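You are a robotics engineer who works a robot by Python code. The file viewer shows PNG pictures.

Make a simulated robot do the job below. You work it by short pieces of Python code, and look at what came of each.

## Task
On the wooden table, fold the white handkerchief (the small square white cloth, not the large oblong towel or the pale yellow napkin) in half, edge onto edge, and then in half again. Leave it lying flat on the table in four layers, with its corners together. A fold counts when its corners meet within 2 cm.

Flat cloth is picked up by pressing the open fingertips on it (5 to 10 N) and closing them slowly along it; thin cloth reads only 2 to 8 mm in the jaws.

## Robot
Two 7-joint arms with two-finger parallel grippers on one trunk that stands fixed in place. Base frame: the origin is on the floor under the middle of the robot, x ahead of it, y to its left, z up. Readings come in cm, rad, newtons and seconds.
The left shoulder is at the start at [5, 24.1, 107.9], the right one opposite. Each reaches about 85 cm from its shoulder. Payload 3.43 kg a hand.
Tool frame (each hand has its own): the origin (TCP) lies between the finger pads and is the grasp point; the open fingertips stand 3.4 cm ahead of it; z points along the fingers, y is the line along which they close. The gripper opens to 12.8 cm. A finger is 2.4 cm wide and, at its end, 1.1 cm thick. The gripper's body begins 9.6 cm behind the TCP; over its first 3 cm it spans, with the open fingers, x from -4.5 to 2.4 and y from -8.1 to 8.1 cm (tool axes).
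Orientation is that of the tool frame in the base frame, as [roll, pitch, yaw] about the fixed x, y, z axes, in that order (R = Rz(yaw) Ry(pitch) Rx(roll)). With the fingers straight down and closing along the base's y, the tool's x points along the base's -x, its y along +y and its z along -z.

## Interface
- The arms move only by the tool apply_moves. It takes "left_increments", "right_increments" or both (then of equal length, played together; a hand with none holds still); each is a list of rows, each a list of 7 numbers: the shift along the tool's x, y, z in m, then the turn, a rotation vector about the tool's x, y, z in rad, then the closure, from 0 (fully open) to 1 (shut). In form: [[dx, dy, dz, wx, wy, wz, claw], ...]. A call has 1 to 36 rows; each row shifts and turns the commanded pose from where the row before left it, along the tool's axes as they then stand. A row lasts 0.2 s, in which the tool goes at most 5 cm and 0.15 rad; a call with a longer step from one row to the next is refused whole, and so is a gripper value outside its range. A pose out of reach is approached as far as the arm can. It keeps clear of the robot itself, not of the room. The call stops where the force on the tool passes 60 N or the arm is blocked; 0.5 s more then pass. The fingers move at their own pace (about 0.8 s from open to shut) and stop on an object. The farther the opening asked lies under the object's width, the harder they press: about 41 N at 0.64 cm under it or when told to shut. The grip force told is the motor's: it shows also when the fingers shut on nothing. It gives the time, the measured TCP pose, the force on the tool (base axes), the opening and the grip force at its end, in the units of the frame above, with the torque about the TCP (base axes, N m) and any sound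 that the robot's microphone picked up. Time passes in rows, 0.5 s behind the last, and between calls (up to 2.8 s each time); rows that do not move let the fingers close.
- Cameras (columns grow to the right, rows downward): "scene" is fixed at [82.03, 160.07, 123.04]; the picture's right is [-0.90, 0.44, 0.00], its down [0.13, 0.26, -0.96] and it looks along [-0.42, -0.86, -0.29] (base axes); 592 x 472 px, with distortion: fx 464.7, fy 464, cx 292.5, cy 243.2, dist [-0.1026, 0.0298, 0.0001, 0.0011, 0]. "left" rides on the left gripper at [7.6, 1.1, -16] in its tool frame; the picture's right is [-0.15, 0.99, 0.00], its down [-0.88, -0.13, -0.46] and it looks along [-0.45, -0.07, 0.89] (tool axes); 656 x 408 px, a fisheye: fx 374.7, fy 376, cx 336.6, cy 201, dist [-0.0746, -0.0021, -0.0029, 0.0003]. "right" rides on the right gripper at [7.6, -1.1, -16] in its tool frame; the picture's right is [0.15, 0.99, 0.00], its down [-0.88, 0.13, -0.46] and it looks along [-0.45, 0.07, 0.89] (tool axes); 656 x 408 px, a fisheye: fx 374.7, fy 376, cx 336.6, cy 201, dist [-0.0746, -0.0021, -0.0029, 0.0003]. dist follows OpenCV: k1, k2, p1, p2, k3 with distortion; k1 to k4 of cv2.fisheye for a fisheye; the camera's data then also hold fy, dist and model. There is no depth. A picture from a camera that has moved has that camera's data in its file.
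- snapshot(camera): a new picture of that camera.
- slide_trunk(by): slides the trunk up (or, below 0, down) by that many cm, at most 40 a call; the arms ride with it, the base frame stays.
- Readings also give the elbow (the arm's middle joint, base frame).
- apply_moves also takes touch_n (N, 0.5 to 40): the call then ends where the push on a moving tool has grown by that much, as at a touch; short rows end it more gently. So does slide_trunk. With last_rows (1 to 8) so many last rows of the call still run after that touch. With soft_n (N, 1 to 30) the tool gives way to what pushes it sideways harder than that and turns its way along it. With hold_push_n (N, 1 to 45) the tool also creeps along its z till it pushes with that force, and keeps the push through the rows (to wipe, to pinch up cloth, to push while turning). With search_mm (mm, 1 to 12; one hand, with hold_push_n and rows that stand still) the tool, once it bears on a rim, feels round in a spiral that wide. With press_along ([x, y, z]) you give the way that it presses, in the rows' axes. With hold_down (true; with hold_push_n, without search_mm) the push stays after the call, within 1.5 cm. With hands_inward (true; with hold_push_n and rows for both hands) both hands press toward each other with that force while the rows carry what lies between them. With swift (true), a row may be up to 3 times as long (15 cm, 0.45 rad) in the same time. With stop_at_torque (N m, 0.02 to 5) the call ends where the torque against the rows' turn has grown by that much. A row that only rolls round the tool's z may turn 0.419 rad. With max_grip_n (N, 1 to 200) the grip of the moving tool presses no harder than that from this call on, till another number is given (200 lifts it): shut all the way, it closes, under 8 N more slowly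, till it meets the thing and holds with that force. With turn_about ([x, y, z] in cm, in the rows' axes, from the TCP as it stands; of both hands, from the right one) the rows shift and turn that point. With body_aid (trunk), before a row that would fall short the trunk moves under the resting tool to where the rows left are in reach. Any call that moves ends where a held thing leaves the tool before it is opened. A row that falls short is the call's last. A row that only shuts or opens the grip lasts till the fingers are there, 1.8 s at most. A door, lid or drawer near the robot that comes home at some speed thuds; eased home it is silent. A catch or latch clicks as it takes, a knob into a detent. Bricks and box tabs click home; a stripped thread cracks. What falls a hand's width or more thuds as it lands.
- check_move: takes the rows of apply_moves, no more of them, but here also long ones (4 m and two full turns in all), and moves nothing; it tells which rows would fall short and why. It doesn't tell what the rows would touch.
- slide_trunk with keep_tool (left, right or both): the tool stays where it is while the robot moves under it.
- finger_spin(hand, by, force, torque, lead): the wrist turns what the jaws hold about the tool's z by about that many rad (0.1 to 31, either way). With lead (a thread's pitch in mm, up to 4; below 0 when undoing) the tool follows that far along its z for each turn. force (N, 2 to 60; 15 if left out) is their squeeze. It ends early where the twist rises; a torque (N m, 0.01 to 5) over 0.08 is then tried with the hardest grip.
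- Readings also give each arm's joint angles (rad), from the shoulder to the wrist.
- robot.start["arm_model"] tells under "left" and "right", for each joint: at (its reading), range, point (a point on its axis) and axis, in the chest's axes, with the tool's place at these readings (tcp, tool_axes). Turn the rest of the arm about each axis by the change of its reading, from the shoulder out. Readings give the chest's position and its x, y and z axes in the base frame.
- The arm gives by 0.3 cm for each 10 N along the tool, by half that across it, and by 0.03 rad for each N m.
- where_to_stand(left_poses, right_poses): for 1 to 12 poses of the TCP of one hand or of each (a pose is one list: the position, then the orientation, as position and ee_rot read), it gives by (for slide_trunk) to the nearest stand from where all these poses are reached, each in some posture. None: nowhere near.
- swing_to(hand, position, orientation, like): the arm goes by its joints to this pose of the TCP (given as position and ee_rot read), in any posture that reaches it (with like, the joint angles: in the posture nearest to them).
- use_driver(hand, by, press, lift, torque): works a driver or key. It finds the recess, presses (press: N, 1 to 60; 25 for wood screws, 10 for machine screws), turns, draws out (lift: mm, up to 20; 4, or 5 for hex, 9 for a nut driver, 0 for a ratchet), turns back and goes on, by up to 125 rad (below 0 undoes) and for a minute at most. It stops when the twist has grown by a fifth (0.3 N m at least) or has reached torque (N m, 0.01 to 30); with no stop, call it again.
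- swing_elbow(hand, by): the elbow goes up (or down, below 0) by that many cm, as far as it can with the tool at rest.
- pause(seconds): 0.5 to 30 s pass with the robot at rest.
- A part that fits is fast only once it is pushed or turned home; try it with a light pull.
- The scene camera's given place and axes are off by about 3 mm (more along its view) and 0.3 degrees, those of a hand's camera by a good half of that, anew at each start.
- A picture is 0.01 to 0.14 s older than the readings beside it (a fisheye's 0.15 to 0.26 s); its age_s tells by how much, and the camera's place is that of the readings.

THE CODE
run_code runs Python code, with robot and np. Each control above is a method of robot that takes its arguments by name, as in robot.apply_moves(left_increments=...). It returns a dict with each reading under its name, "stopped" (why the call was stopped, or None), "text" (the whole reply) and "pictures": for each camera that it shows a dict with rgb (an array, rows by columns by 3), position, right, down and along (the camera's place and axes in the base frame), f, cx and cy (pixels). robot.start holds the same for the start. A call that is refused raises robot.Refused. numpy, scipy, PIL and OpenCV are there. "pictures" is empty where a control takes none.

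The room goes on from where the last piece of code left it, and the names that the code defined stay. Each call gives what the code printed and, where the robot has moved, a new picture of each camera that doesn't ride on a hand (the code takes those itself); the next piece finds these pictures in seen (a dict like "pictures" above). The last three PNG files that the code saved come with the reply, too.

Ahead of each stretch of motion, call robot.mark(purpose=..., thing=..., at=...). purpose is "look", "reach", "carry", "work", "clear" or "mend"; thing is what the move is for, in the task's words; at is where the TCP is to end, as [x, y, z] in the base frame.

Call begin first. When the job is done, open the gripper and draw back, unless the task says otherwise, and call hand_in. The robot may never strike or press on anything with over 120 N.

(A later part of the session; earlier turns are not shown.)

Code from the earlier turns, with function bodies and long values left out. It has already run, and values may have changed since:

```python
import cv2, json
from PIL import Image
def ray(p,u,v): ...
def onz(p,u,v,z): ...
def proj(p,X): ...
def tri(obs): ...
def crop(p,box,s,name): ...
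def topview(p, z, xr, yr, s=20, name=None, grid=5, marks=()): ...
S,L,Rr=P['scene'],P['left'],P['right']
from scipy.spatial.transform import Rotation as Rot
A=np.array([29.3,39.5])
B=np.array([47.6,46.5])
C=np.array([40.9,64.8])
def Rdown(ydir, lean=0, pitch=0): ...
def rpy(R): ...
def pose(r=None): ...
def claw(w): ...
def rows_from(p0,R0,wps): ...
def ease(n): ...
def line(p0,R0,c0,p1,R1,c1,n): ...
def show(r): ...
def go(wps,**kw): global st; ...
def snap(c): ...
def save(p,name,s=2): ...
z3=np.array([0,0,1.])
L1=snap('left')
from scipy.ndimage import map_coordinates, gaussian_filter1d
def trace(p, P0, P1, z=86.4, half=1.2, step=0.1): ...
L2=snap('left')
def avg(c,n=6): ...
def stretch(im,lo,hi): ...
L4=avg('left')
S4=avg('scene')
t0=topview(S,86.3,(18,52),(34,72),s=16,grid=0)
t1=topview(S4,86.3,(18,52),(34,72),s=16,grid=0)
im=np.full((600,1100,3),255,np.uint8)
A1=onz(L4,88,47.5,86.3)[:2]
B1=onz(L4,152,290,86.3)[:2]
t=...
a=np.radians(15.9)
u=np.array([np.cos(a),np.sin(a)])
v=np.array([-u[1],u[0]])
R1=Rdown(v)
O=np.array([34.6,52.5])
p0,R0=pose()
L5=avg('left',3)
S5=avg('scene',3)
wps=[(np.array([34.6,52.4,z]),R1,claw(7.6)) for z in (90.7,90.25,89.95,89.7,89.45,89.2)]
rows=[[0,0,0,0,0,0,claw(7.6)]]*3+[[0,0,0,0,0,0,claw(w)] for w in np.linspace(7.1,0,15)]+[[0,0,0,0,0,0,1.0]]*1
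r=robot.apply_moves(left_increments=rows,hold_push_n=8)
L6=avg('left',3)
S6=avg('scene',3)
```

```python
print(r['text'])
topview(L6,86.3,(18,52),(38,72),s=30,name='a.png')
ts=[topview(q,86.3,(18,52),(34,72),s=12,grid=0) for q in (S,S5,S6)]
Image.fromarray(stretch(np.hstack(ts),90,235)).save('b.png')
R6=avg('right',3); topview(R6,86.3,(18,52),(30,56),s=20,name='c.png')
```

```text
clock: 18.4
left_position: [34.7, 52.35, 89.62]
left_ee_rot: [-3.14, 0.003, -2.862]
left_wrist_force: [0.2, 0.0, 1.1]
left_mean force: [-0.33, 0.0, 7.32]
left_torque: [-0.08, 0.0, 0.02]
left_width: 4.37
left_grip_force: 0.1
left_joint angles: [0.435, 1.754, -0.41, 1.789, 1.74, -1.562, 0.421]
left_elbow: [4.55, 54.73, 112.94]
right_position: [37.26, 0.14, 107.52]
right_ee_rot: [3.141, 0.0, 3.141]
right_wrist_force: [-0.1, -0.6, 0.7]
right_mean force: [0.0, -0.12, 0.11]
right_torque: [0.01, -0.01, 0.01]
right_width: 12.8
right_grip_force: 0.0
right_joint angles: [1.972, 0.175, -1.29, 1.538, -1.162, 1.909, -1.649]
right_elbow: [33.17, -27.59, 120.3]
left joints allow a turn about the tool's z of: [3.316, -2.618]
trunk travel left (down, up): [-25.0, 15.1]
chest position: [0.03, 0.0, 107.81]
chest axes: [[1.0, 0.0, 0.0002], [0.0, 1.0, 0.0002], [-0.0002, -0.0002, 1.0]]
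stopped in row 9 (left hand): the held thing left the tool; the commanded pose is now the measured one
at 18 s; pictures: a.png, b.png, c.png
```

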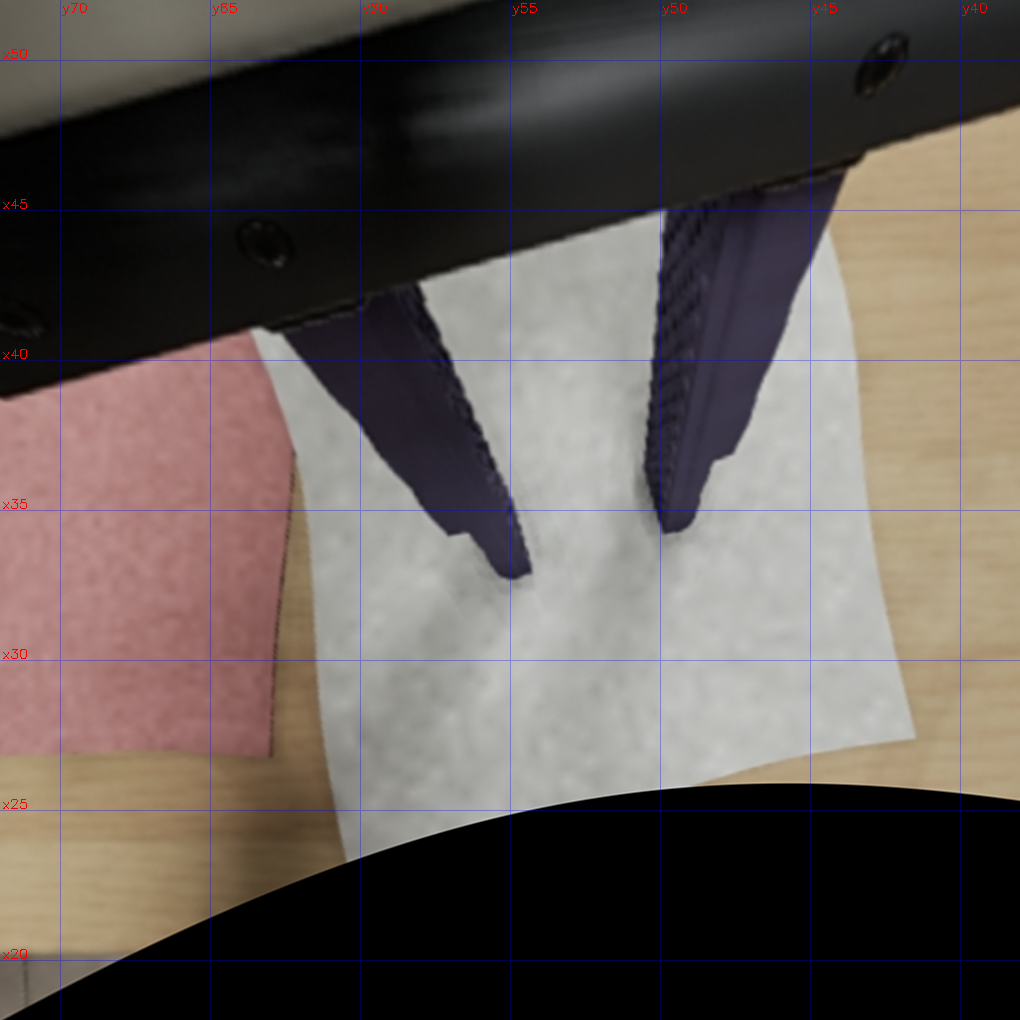

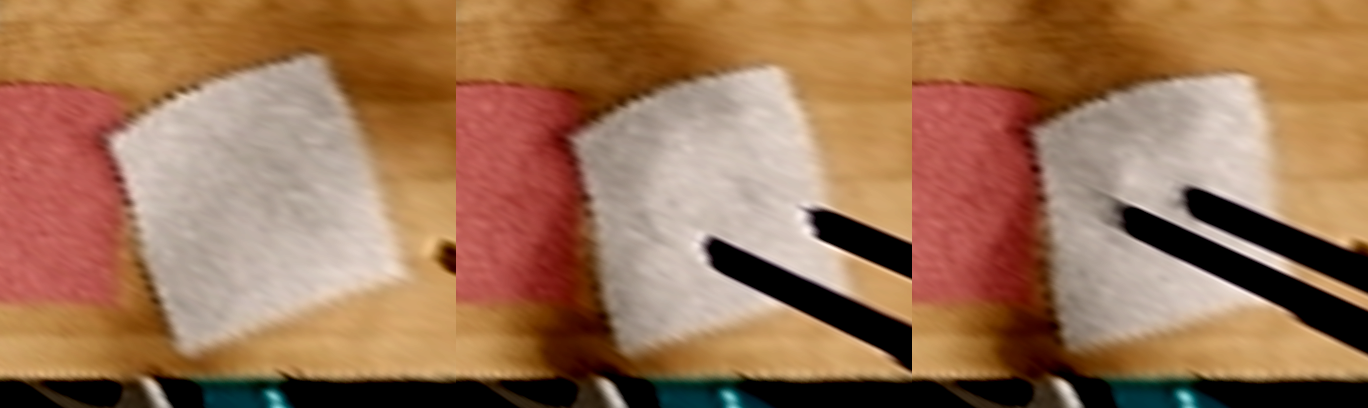

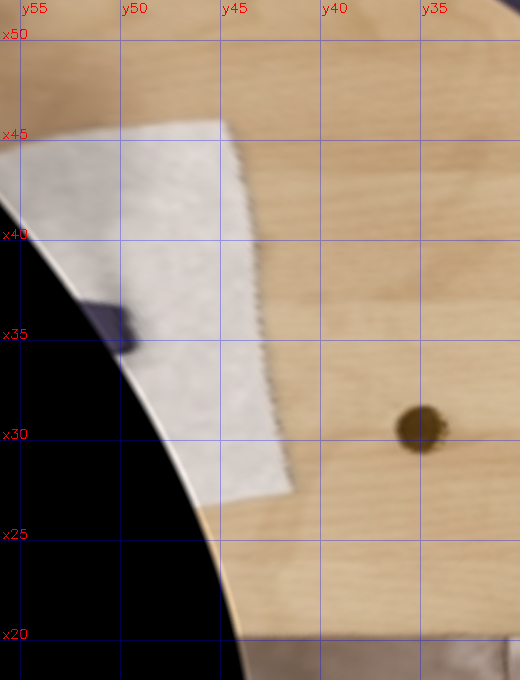

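```python
from scipy.ndimage import gaussian_filter
SC=20; XR=(18,52); YR=(36,70)
def tex(p):
    t=topview(p,86.3,XR,YR,s=SC,grid=0).astype(float)
    m=((t.min(2)>120)&(t.max(2)-t.min(2)<22)).astype(np.uint8); m=cv2.erode(m,np.ones((7,7),np.uint8)).astype(float)
    g=t.mean(2); lo=gaussian_filter(g*m,10)/np.maximum(gaussian_filter(m,10),1e-3)
    return (gaussian_filter((g-lo)*m,1.5)*m).astype(np.float32),m
def px(X): return np.array([(YR[1]-X[1])*SC,(XR[1]-X[0])*SC])
def xy(q): return np.array([XR[1]-q[1]/SC,YR[1]-q[0]/SC])
def track(pa,pb,pts,pred,rot,win=22,srch=36):
    ta,ma=tex(pa);tb,mb=tex(pb);out=[]
    for X in pts:
        q=px(X); c=px(pred(X))
        if ma[int(q[1]),int(q[0])]<1: out.append(None); continue
        M=cv2.getRotationMatrix2D((float(q[0]),float(q[1])),rot,1); M[:,2]+=np.array([win,win])-q
        T=cv2.warpAffine(ta,M,(2*win+1,2*win+1))
        W=cv2.getRectSubPix(tb,(2*(win+srch)+1,2*(win+srch)+1),(float(c[0]),float(c[1])))
        Rm=cv2.matchTemplate(W,T,cv2.TM_CCOEFF_NORMED); _,mx,_,lc=cv2.minMaxLoc(Rm)
        out.append((xy(c+np.array(lc)-srch),mx))
    return out
a0=np.radians(20.6);u0=np.array([np.cos(a0),np.sin(a0)]);v0=np.array([-u0[1],u0[0]]);O0=np.array([35.05,52.15])
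gs=np.arange(-9,9.1,1.0)
pts=[O0+i*u0+j*v0 for i in gs for j in gs]
ims=[]
for pb,ang,Oc in [(L5,-4.8,np.array([34.6,52.5])),(L6,-10,np.array([34.5,52.7]))]:
    Rm=Rot.from_euler('z',ang,degrees=True).as_matrix()[:2,:2]
    o=track(L1,pb,pts,lambda X:Oc+Rm@(X-O0),ang)
    im=topview(pb,86.3,XR,YR,s=SC,grid=0)
    n=len(gs); ok=lambda k:o[k] is not None and o[k][1]>0.62
    for i in range(n):
        for j in range(n):
            k=i*n+j
            if not ok(k): continue
            cv2.circle(im,tuple(px(o[k][0]).astype(int).tolist()),2,(255,0,0),-1)
            for k2 in ([k+1] if j<n-1 else [])+([k+n] if i<n-1 else []):
                if ok(k2) and np.linalg.norm(o[k][0]-o[k2][0])<1.6: cv2.line(im,tuple(px(o[k][0]).astype(int).tolist()),tuple(px(o[k2][0]).astype(int).tolist()),(0,0,255),1)
    ims.append(im)
Image.fromarray(np.hstack(ims)).save('a.png')
Image.fromarray(np.hstack([np.clip(128+tex(q)[0]*20,0,255).astype(np.uint8) for q in (L1,L6)])).save('b.png')
```

```text
at 18 s; pictures: a.png, b.png
```

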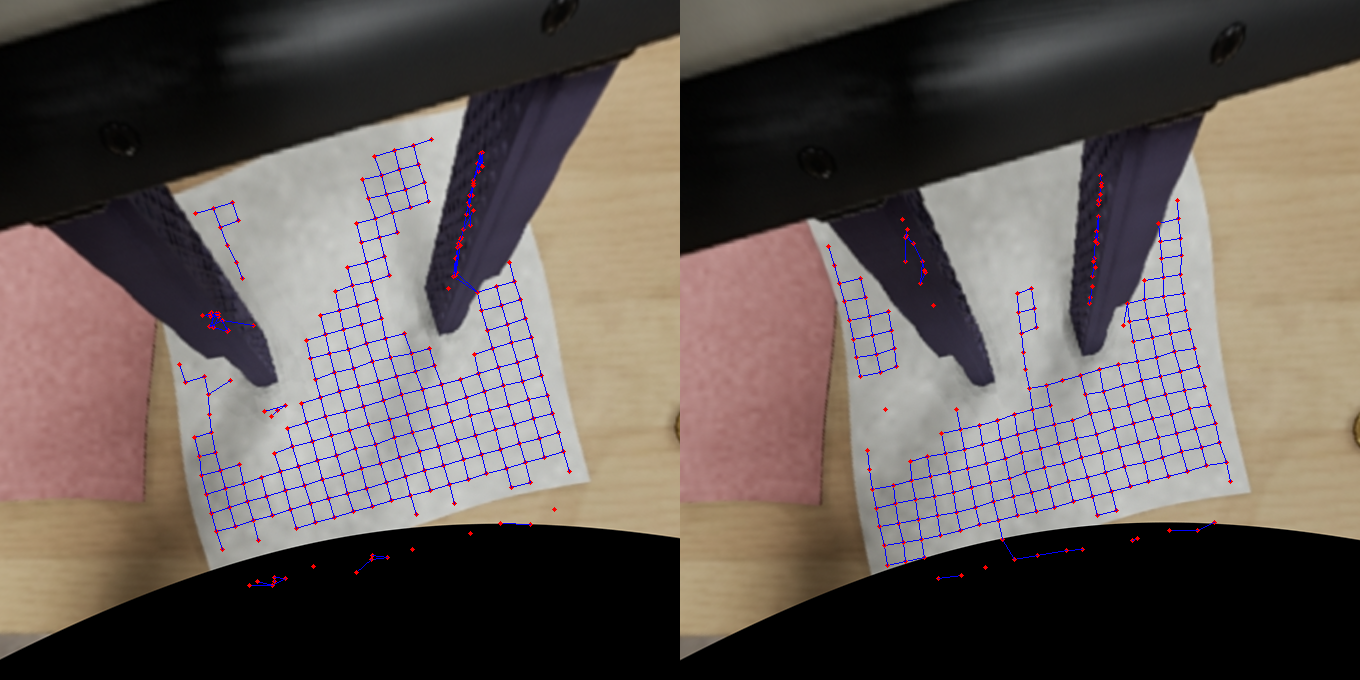

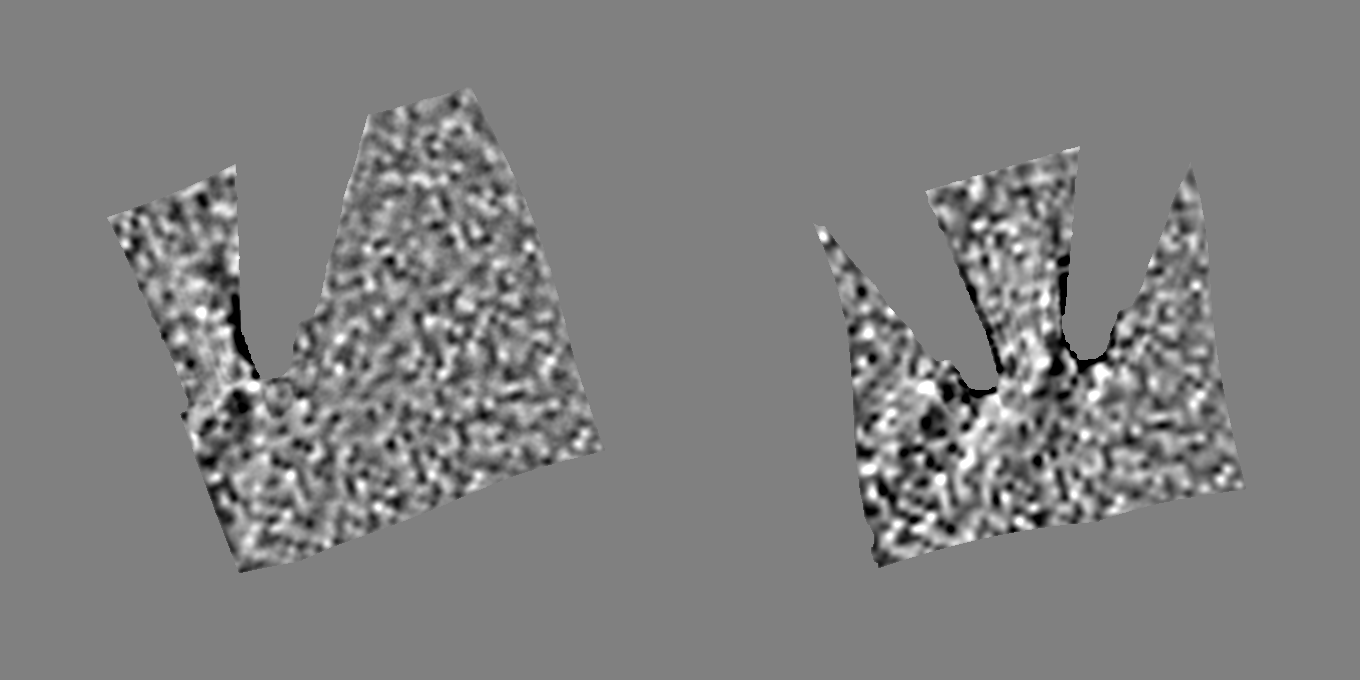

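```python
rows=[[0,0,0,0,0,0,claw(4.37)]]*3+[[0,0,0,0,0,0,claw(w)] for w in np.linspace(3.9,0,9)]+[[0,0,0,0,0,0,1.0]]*1
r=robot.apply_moves(left_increments=rows,hold_push_n=8); st=r; show(r)
L7=avg('left',3); save(L7,'a.png'); S7=avg('scene',3); crop(S7,(200,200,370,300),7,'b.png')
```

```text
stopped stopped in row 7 (left hand): the held thing left the tool; the commanded pose is now the measured one; clock 21.7; left_position [34.68, 52.37, 89.61]; left_ee_rot [-3.139, 0.001, -2.863]; left_wrist_force [-1.4, -0.5, 2.6]; left_torque [-0.02, 0.02, -0.01]; left_width 2.28; left_grip_force 0.8; left_joint angles [0.433, 1.747, -0.405, 1.785, 1.738, -1.567, 0.424]; left_elbow [4.64, 55.04, 113.02]; chest position [0.02, -0.01, 107.81];
at 22 s; pictures: scene, a.png, b.png
```

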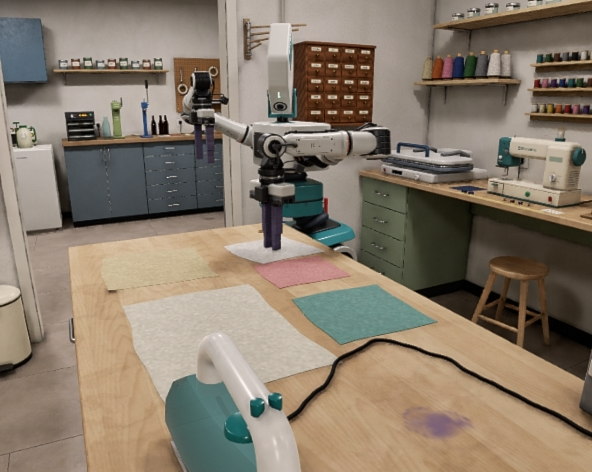

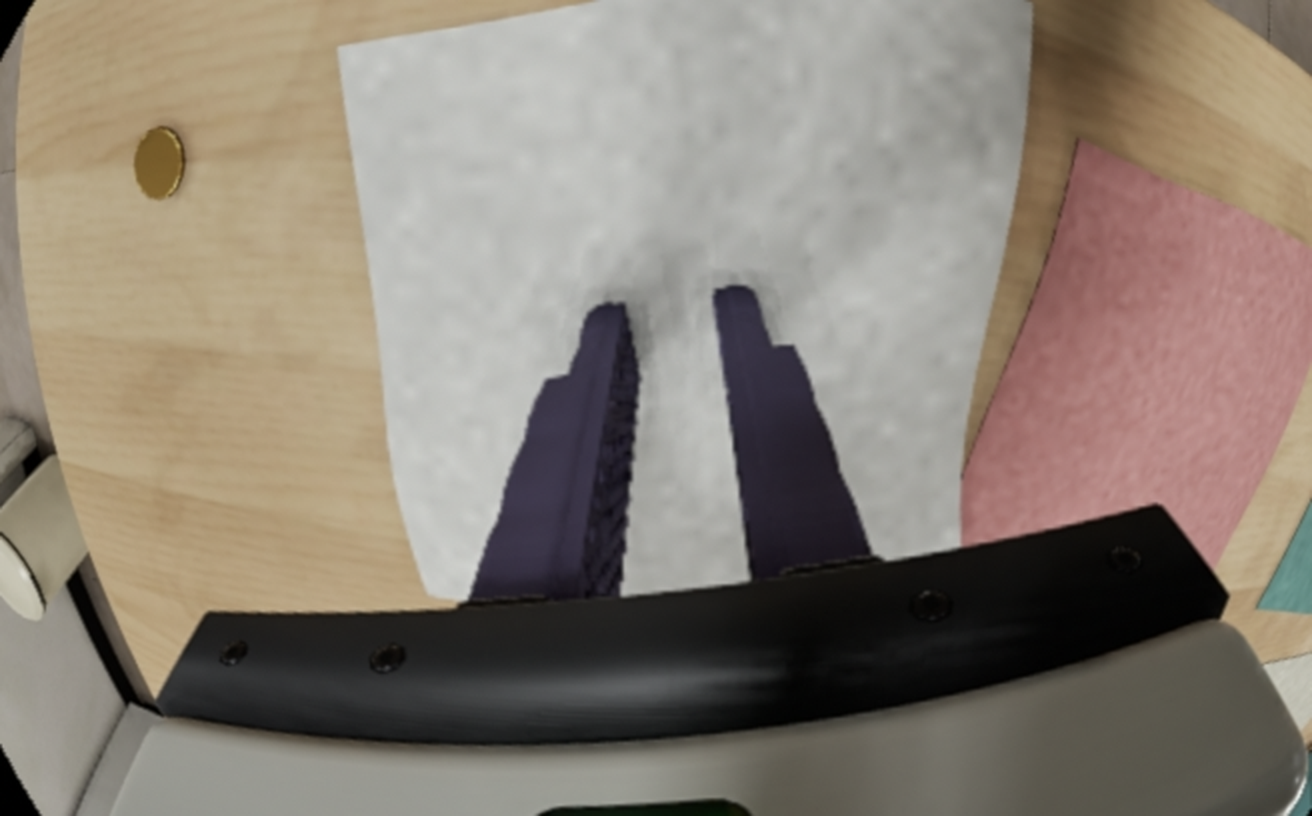

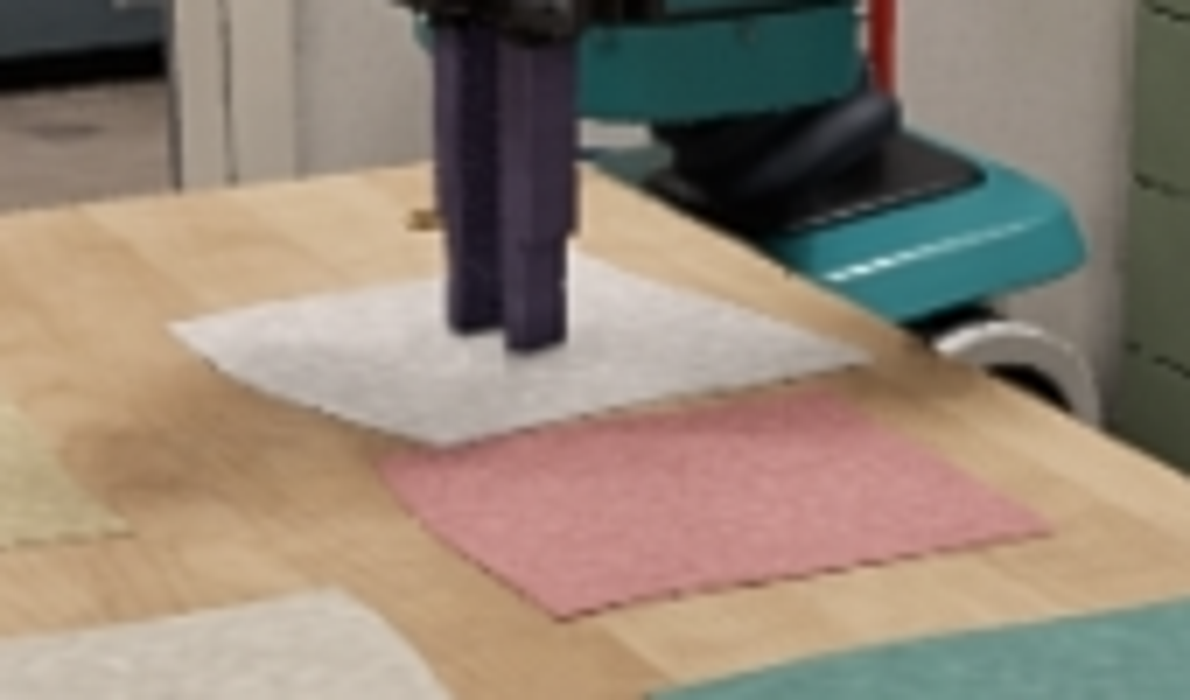

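```python
def flowplot(pa,pb,ang,Oa,Ob,name=None,step=1.0,win=16,srch=24,thr=0.6):
    Rm=Rot.from_euler('z',ang,degrees=True).as_matrix()[:2,:2]
    gs=np.arange(-10,10.1,step); pts=[Oa+i*u+j*v for i in gs for j in gs]
    global tex
    o=track(pa,pb,pts,lambda X:Ob+Rm@(X-Oa),ang,win=win,srch=srch)
    im=topview(pb,86.3,XR,YR,s=SC,grid=0)
    for X,q in zip(pts,o):
        if q is None or q[1]<thr: continue
        cv2.arrowedLine(im,tuple(px(X).astype(int).tolist()),tuple(px(q[0]).astype(int).tolist()),(255,0,0),1,cv2.LINE_AA,tipLength=0.3)
    return im
_tex=tex
def tex(p):
    t,m=_tex(p); m2=cv2.erode(m.astype(np.uint8),np.ones((9,9),np.uint8)).astype(np.float32); return np.clip(t,-4,4)*m2,m2
Image.fromarray(np.hstack([flowplot(L5,L6,-5,O,O),flowplot(L6,L7,-1.5,O,O)])).save('a.png')
Image.fromarray(np.hstack([flowplot(L2,L4,-4,O,O+0.4*v,srch=30),topview(L7,86.3,XR,YR,s=SC,grid=0)])).save('b.png')
crop(S7,(240,230,300,270),18,'c.png')
```

```text
at 22 s; pictures: a.png, b.png, c.png
```

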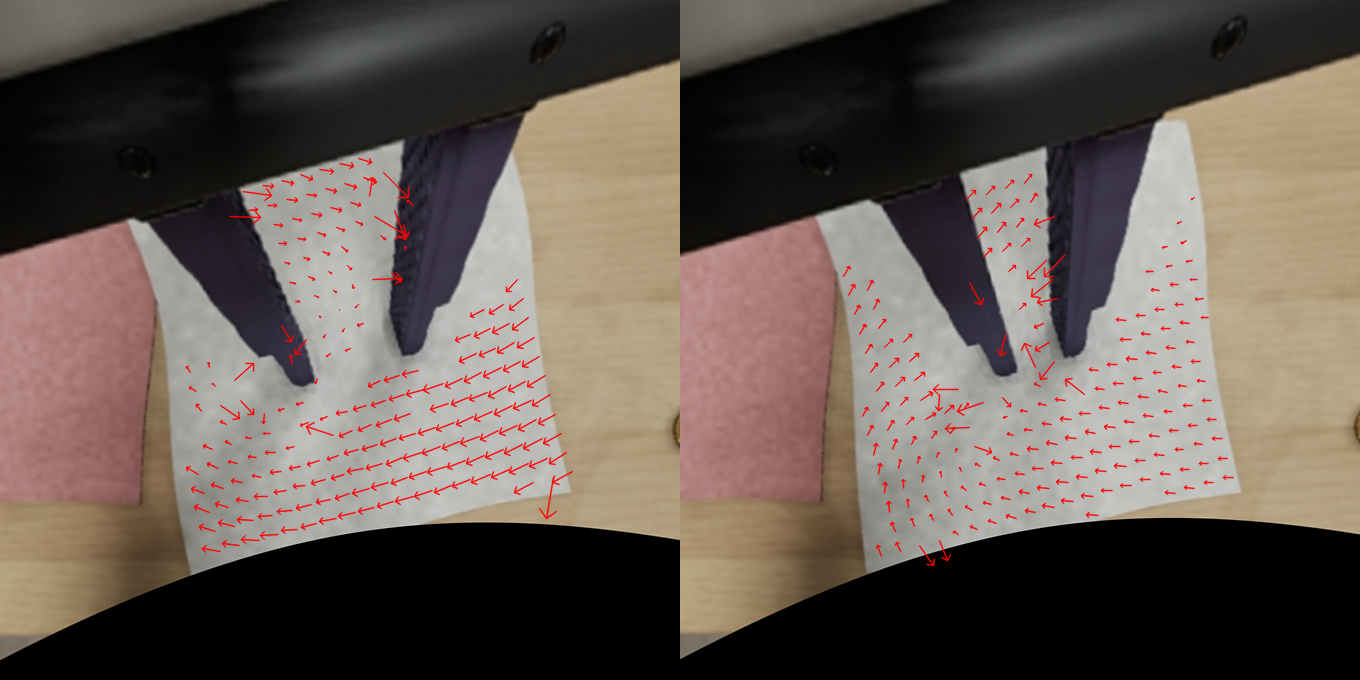

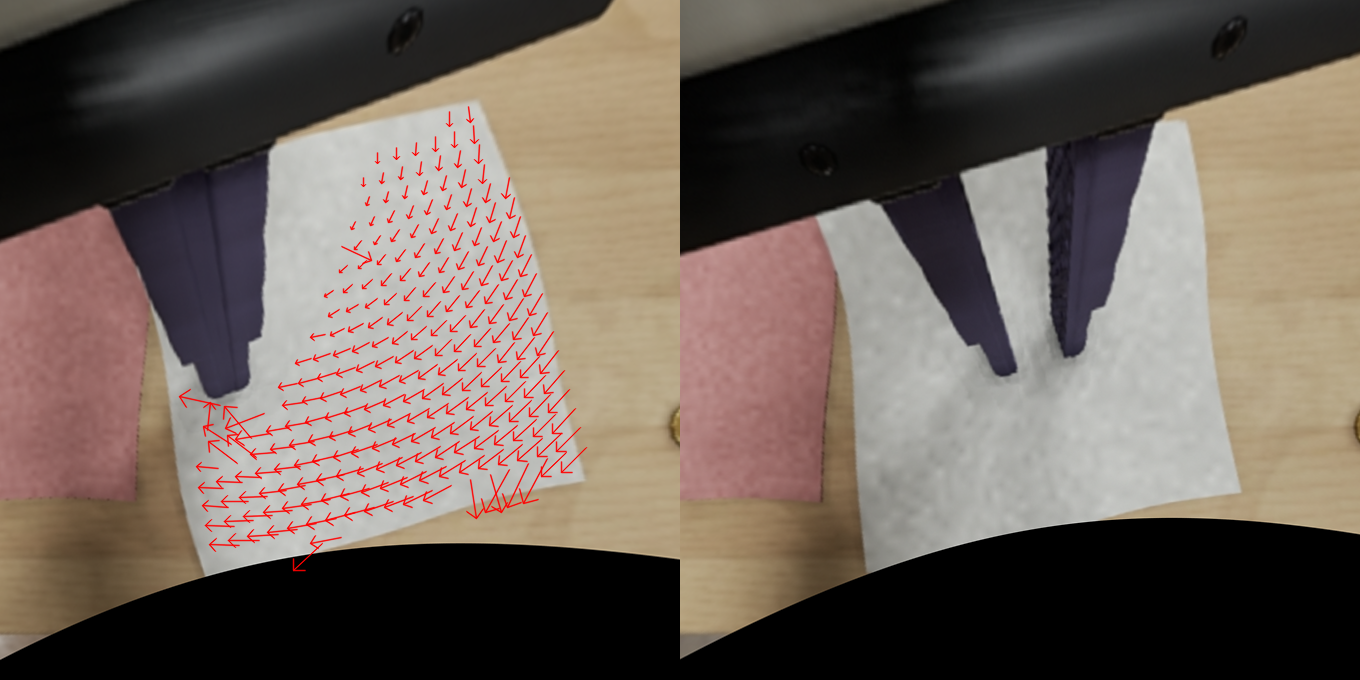

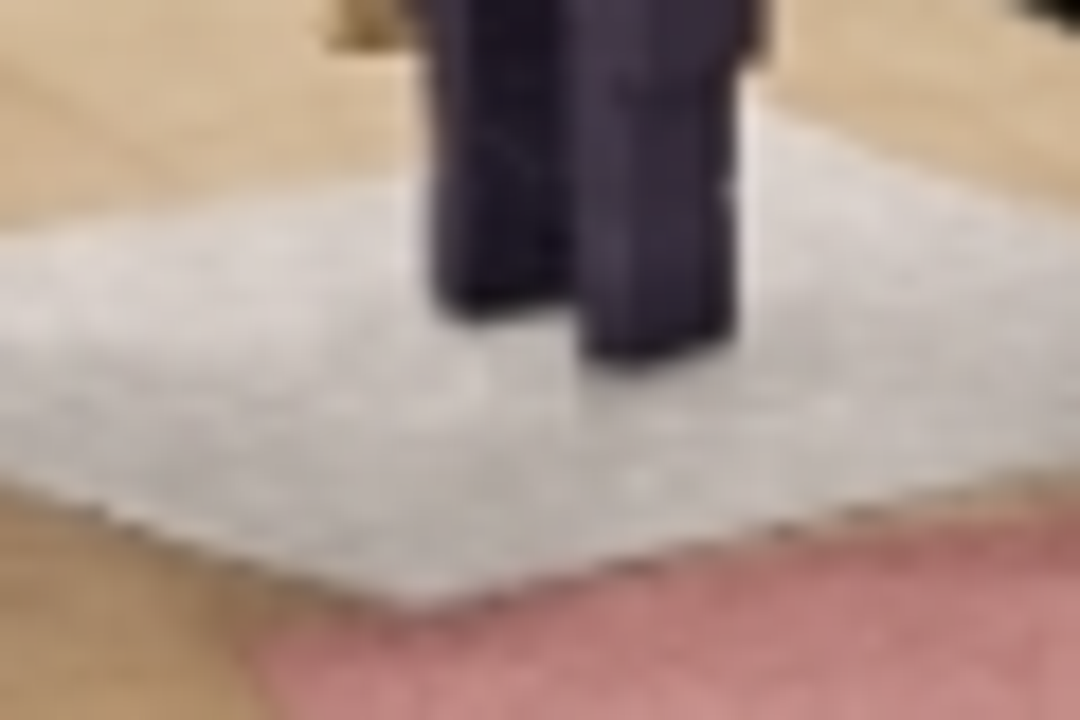

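```python
rows=[[0,0,0,0,0,0,claw(2.28)]]*3+[[0,0,0,0,0,0,claw(w)] for w in (1.6,0.9,0)]+[[0,0,0,0,0,0,1.0]]*1
r=robot.apply_moves(left_increments=rows,hold_push_n=8); st=r; show(r)
L8=avg('left',3); save(L8,'a.png'); S8=avg('scene',3); crop(S8,(200,200,370,300),7,'b.png')
Image.fromarray(flowplot(L7,L8,-1,O,O)).save('c.png')
```

```text
stopped None; clock 29.3; left_position [34.69, 52.37, 89.59]; left_ee_rot [3.139, 0.003, -2.856]; left_wrist_force [0.5, -0.1, 8.7]; left_torque [-0.04, 0.07, 0.02]; left_width 0.0; left_grip_force 10.9; left_joint angles [0.431, 1.745, -0.401, 1.787, 1.731, -1.569, 0.431]; left_elbow [4.43, 54.84, 112.66]; chest position [-0.05, 0.01, 107.91];
at 29 s; pictures: scene, a.png, b.png, c.png
```

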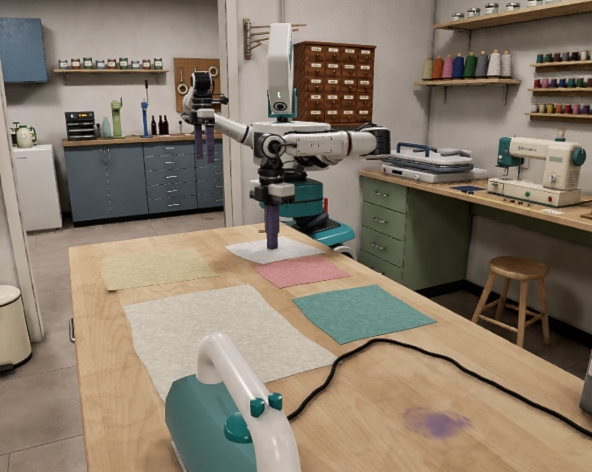

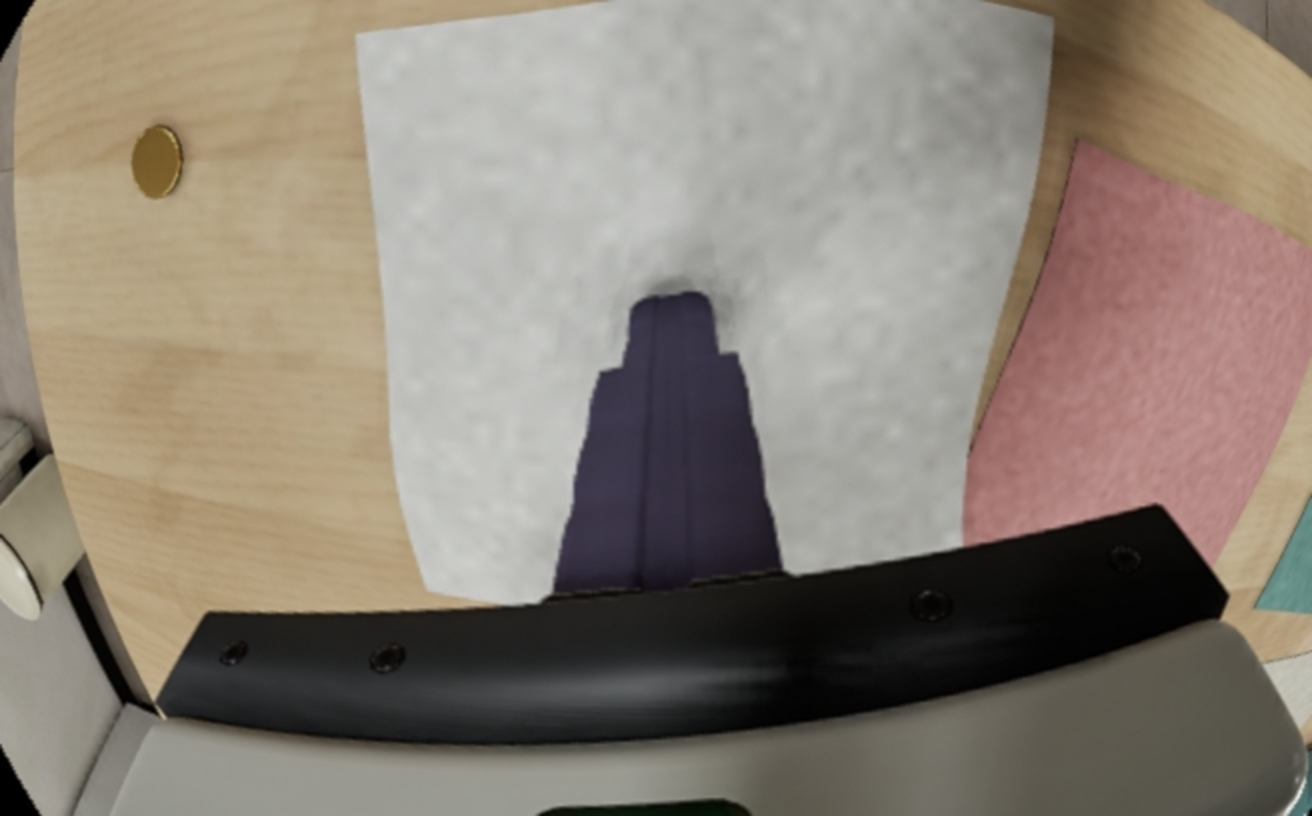

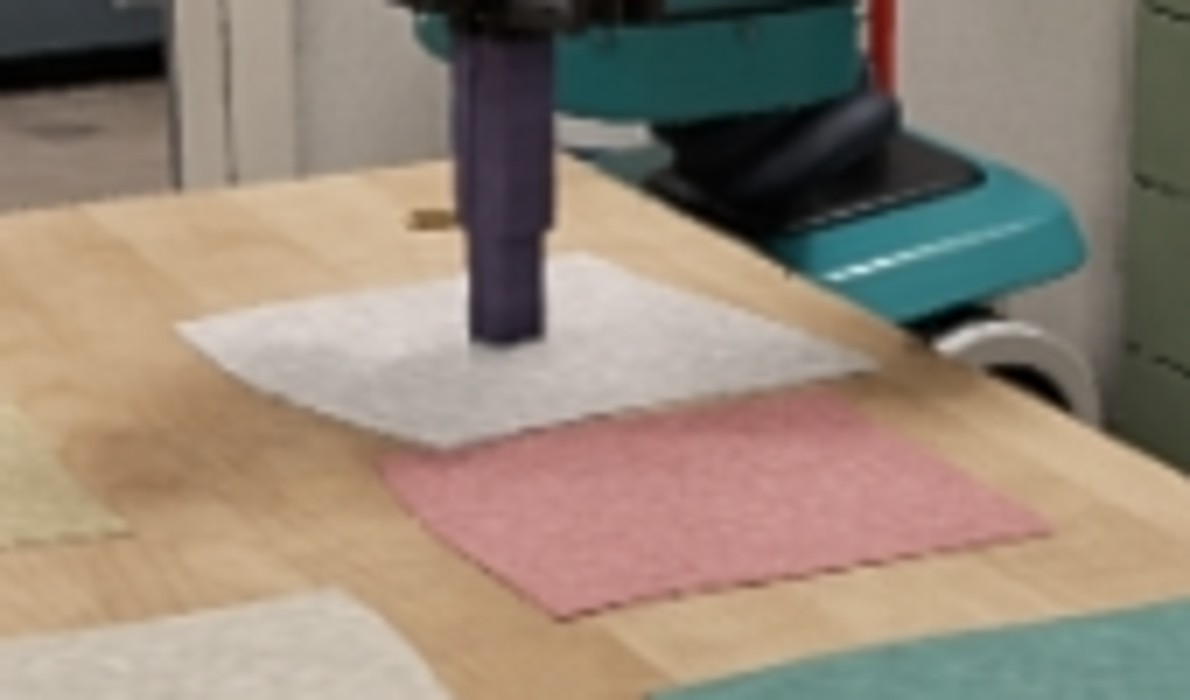

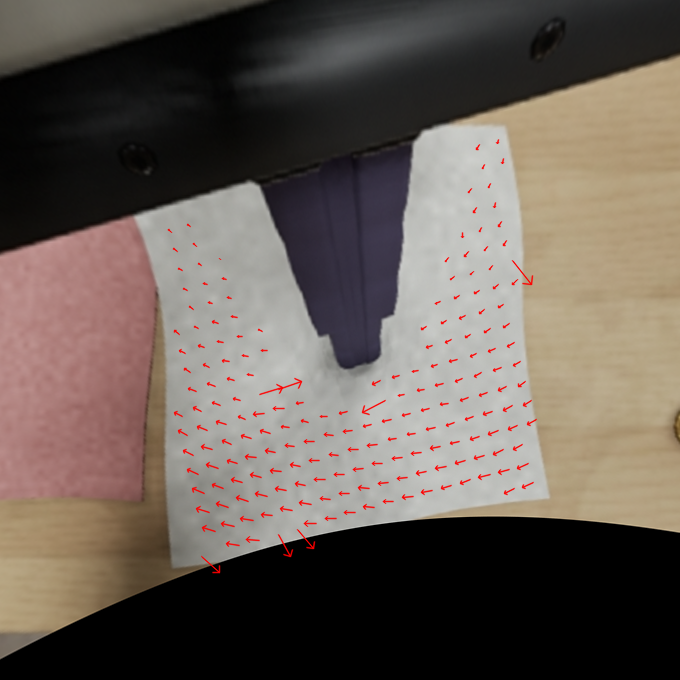

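```python
print(r['text'])
p0,R0=pose()
robot.mark(purpose='work',thing='white handkerchief',at=[34.7,52.4,91.9])
r=go(line(p0,R0,1,p0+2.4*z3,R1,1,4))
L9=avg('left',4); save(L9,'a.png'); S9=avg('scene',4); crop(S9,(200,200,370,300),7,'b.png')
```

```text
clock: 29.3
left_position: [34.69, 52.37, 89.59]
left_ee_rot: [3.139, 0.003, -2.856]
left_wrist_force: [0.5, -0.1, 8.7]
left_mean force: [-0.03, -0.32, 8.08]
left_torque: [-0.04, 0.07, 0.02]
left_width: 0.0
left_grip_force: 10.9
left_joint angles: [0.431, 1.745, -0.401, 1.787, 1.731, -1.569, 0.431]
left_elbow: [4.43, 54.84, 112.66]
right_position: [37.28, 0.13, 107.57]
right_ee_rot: [3.141, 0.0, 3.141]
right_wrist_force: [0.9, -1.2, 0.6]
right_mean force: [0.04, -0.13, 0.09]
right_torque: [0.03, -0.03, 0.02]
right_width: 12.8
right_grip_force: 0.1
right_joint angles: [1.97, 0.175, -1.29, 1.539, -1.164, 1.909, -1.649]
right_elbow: [33.17, -27.59, 120.3]
left joints allow a turn about the tool's z of: [3.316, -2.618]
trunk travel left (down, up): [-25.0, 15.1]
chest position: [-0.05, 0.01, 107.91]
chest axes: [[1.0, 0.0, 0.0005], [0.0, 1.0, 0.0007], [-0.0005, -0.0007, 1.0]]
stopped None; clock 30.5; left_position [34.81, 52.69, 91.64]; left_ee_rot [3.141, 0.001, -2.864]; left_wrist_force [0.0, -0.7, -0.3]; left_torque [0.01, 0.04, -0.01]; left_width 0.0; left_grip_force 11.4; left_joint angles [0.431, 1.726, -0.321, 1.766, 1.731, -1.655, 0.419]; left_elbow [5.11, 54.83, 112.3]; chest position [0.04, -0.09, 107.9];
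at 30 s; pictures: scene, a.png, b.png
```

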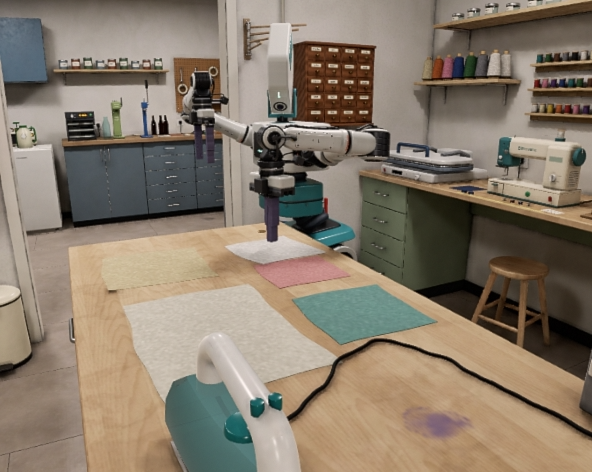

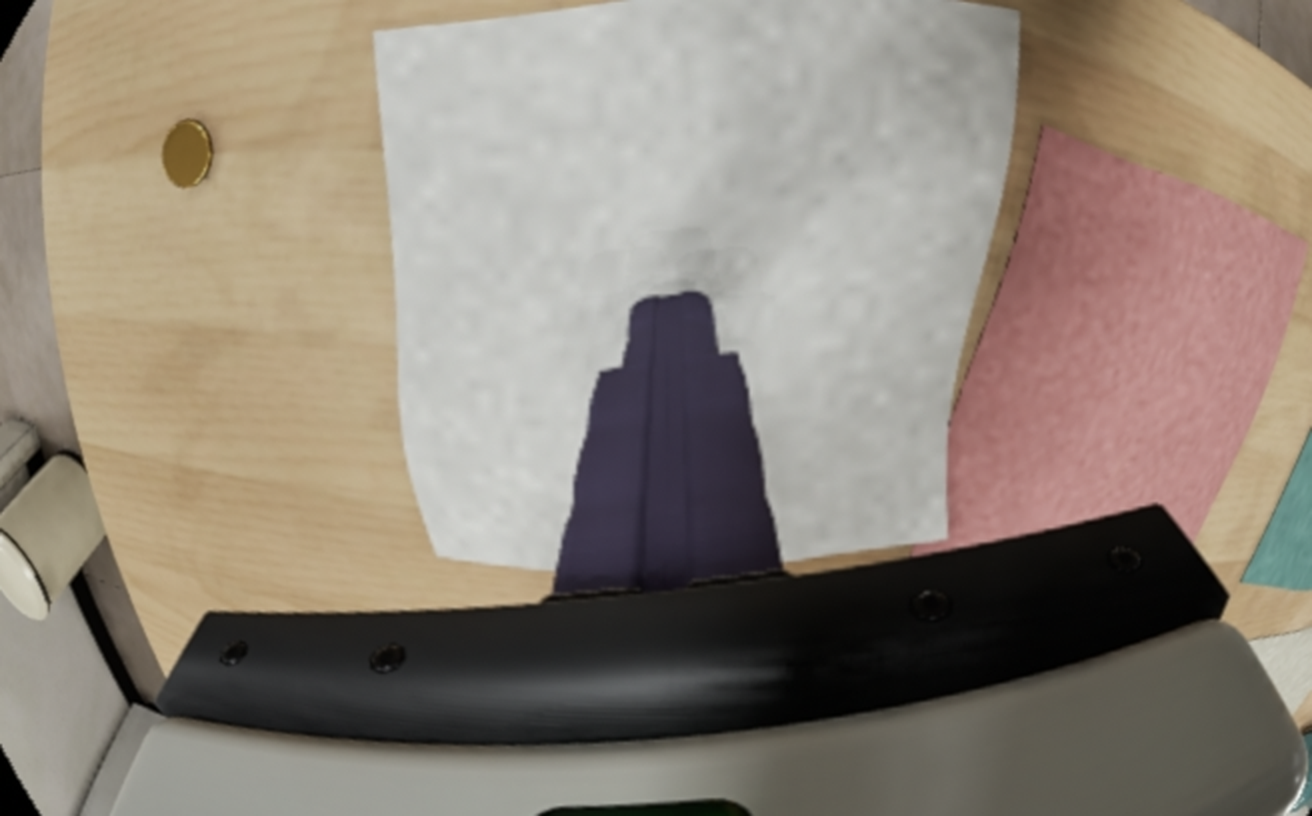

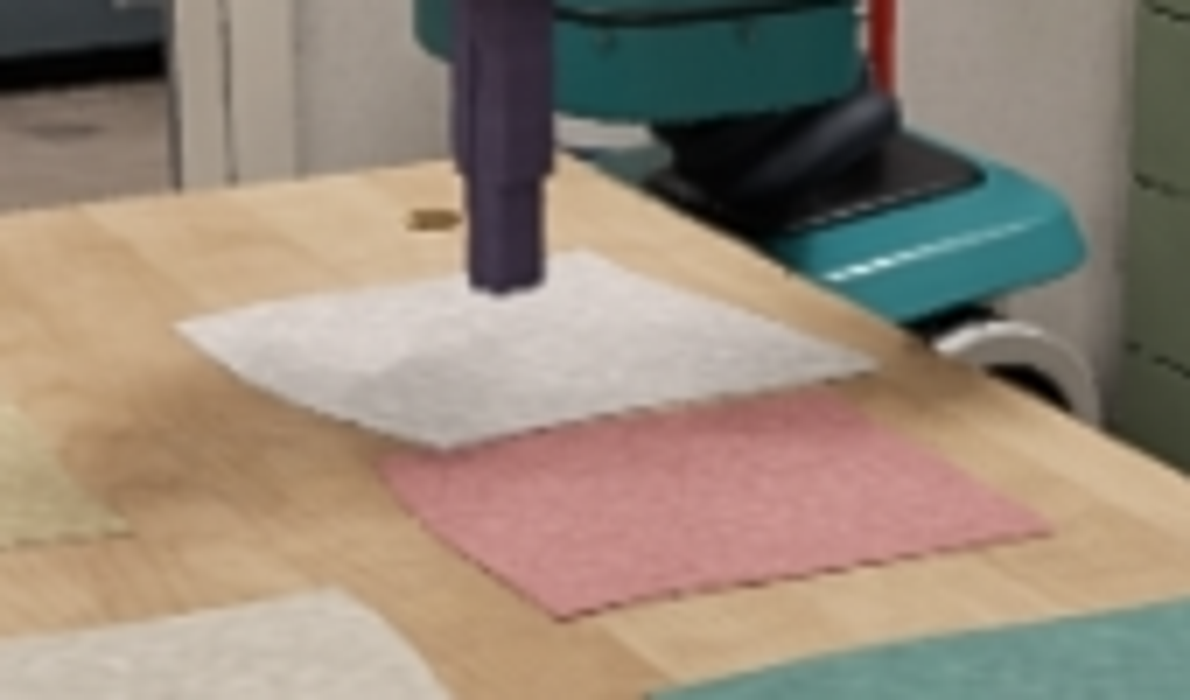

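```python
S9=avg('scene',10)
ims=[cv2.resize(q['rgb'][228:272,218:332],None,fx=10,fy=10,interpolation=cv2.INTER_CUBIC) for q in (S8,S9)]
Image.fromarray(stretch(np.vstack(ims),130,230)).save('a.png')
t=topview(L9,86.3,XR,YR,s=SC,grid=0)
Image.fromarray(np.hstack([flowplot(L8,L9,0,O,O),stretch(t,130,215)])).save('b.png')
for n,uv in dict(A=(186.5,15.3),B=(218,278),C=(474,269.5),D=(509.5,5.5)).items(): print(n,onz(L9,*uv,86.3))
```

```text
A [26.93626655 42.41241156 86.3       ]
B [45.63495419 44.69427544 86.3       ]
C [42.39609111 63.89904483 86.3       ]
D [23.50349805 61.4491426  86.3       ]
at 30 s; pictures: a.png, b.png
```

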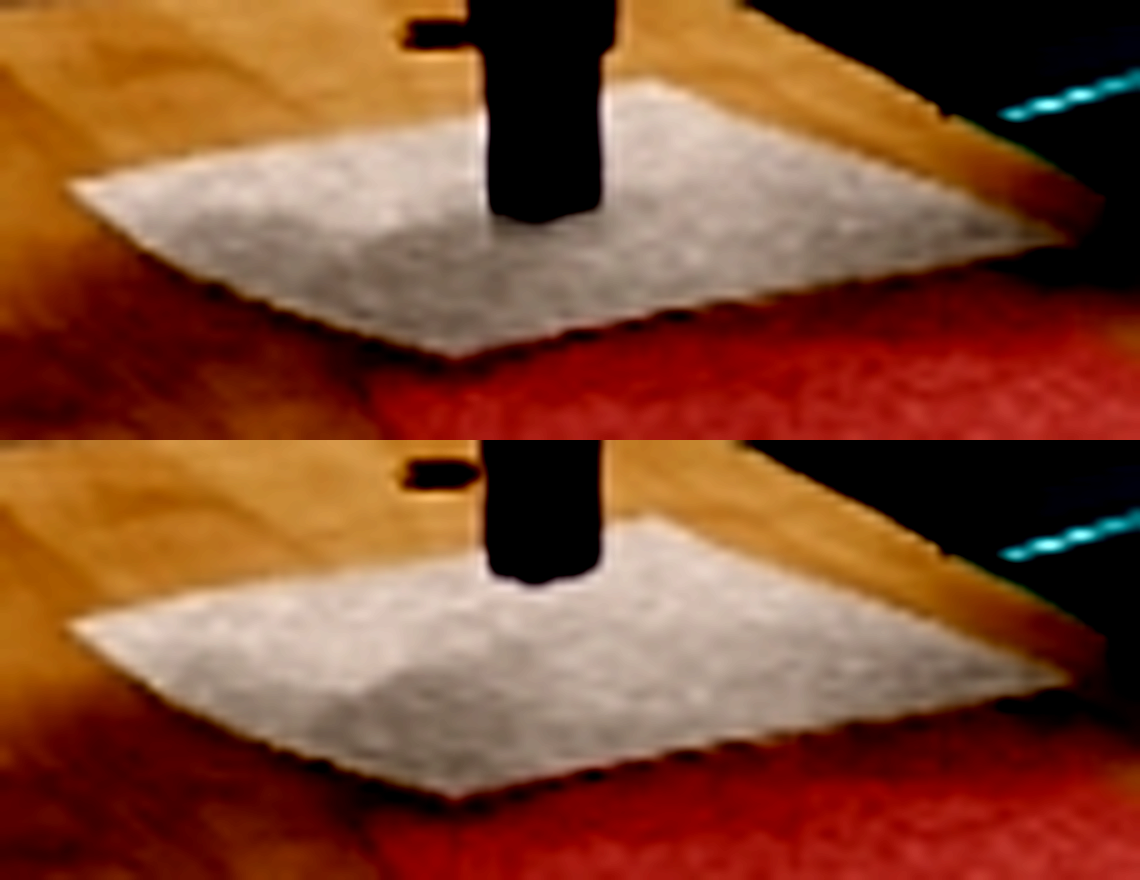

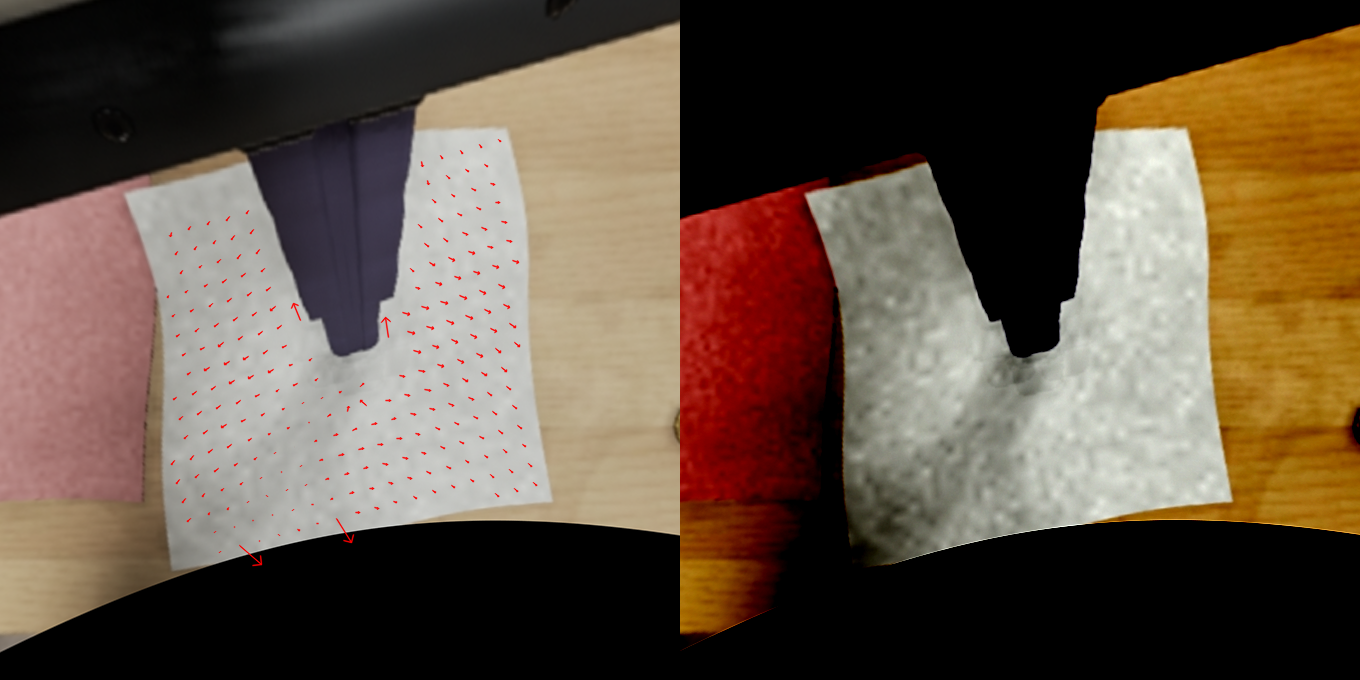

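```python
from scipy.interpolate import CubicSpline, BSpline
L9=avg('left',12)
A2,B2,C2,D2=[onz(L9,*uv,86.3)[:2] for uv in [(186.5,15.3),(218,278),(474,269.5),(509.5,5.5)]]
def trace2(p,P0,P1,z=86.3,half=1.6,step=0.1):
    img=p['rgb'].astype(float); f=img[...,2]
    d=(P1-P0); Ln=np.linalg.norm(d); d=d/Ln; n=np.array([-d[1],d[0]])
    if n@(O-P0)<0: n=-n
    ts=np.arange(-half,half,0.005); out=[]
    for s in np.arange(0.25,Ln-0.2,step):
        uv=proj(p,np.c_[P0+s*d+ts[:,None]*n,np.full(len(ts),z)])
        g=map_coordinates(f,[uv[:,1],uv[:,0]],order=3)
        gg=gaussian_filter1d(g,12,order=1); k=gg.argmax(); w=np.clip(gg-0.5*gg[k],0,None); w[np.abs(ts-ts[k])>0.2]=0
        out.append((s,(w*ts).sum()/w.sum()))
    return np.array(out),Ln
im=np.full((900,1100,3),255,np.uint8)
for s in range(21): cv2.line(im,(50+s*50,0),(50+s*50,900),(200,200,255),1)
for i,(p,P0,P1) in enumerate([(L9,A2,B2),(L9,D2,C2),(L1,A,B)]):
    t,Ln=trace2(p,P0,P1)
    sl=gaussian_filter1d(t[:,1],2.5,order=1,mode='nearest')/0.1
    for (s,o),q in zip(t,sl):
        cv2.circle(im,(int(50+s*50),int(150+300*i-o*100)),2,(0,0,0),-1); cv2.circle(im,(int(50+s*50),int(150+300*i-q*500)),2,(255,0,0),-1)
    res={}
    for n in range(5,15):
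        x=t[:,0]/Ln*(n-1); k=np.clip(x.astype(int),0,n-2); f=x-k; rr=[]
        for kind in ('bs','cr','lin'):
            M=np.zeros((len(x),n+2))
            W={'bs':np.stack([(1-f)**3,3*f**3-6*f**2+4,-3*f**3+3*f**2+3*f+1,f**3],1)/6,'cr':np.stack([-f**3+2*f**2-f,3*f**3-5*f**2+2,-3*f**3+4*f**2+f,f**3-f**2],1)/2,'lin':np.stack([0*f,1-f,f,0*f],1)}[kind]
            for j in range(4): M[np.arange(len(x)),k+j]+=W[:,j]
            M[:,1]+=2*M[:,0];M[:,2]-=M[:,0];M[:,-2]+=2*M[:,-1];M[:,-3]-=M[:,-1];M=M[:,1:-1]
            c=np.linalg.lstsq(M,t[:,1],rcond=None)[0]; rr.append(round(float(np.std(M@c-t[:,1]))*1000))
        res[n]=rr
    print(res)
Image.fromarray(im).save('a.png')
```

```text
{5: [10, 16, 26], 6: [14, 19, 25], 7: [8, 10, 16], 8: [8, 9, 13], 9: [7, 8, 10], 10: [8, 7, 9], 11: [7, 8, 9], 12: [7, 7, 8], 13: [7, 7, 8], 14: [7, 7, 8]}
{5: [13, 21, 33], 6: [14, 17, 28], 7: [13, 15, 23], 8: [13, 13, 17], 9: [12, 12, 12], 10: [12, 12, 14], 11: [12, 13, 14], 12: [12, 12, 11], 13: [12, 11, 11], 14: [12, 12, 13]}
{5: [11, 13, 21], 6: [11, 14, 18], 7: [11, 12, 14], 8: [10, 10, 11], 9: [10, 10, 12], 10: [10, 10, 10], 11: [10, 10, 10], 12: [10, 10, 10], 13: [10, 10, 10], 14: [10, 10, 10]}
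at 30 s; pictures: a.png
```

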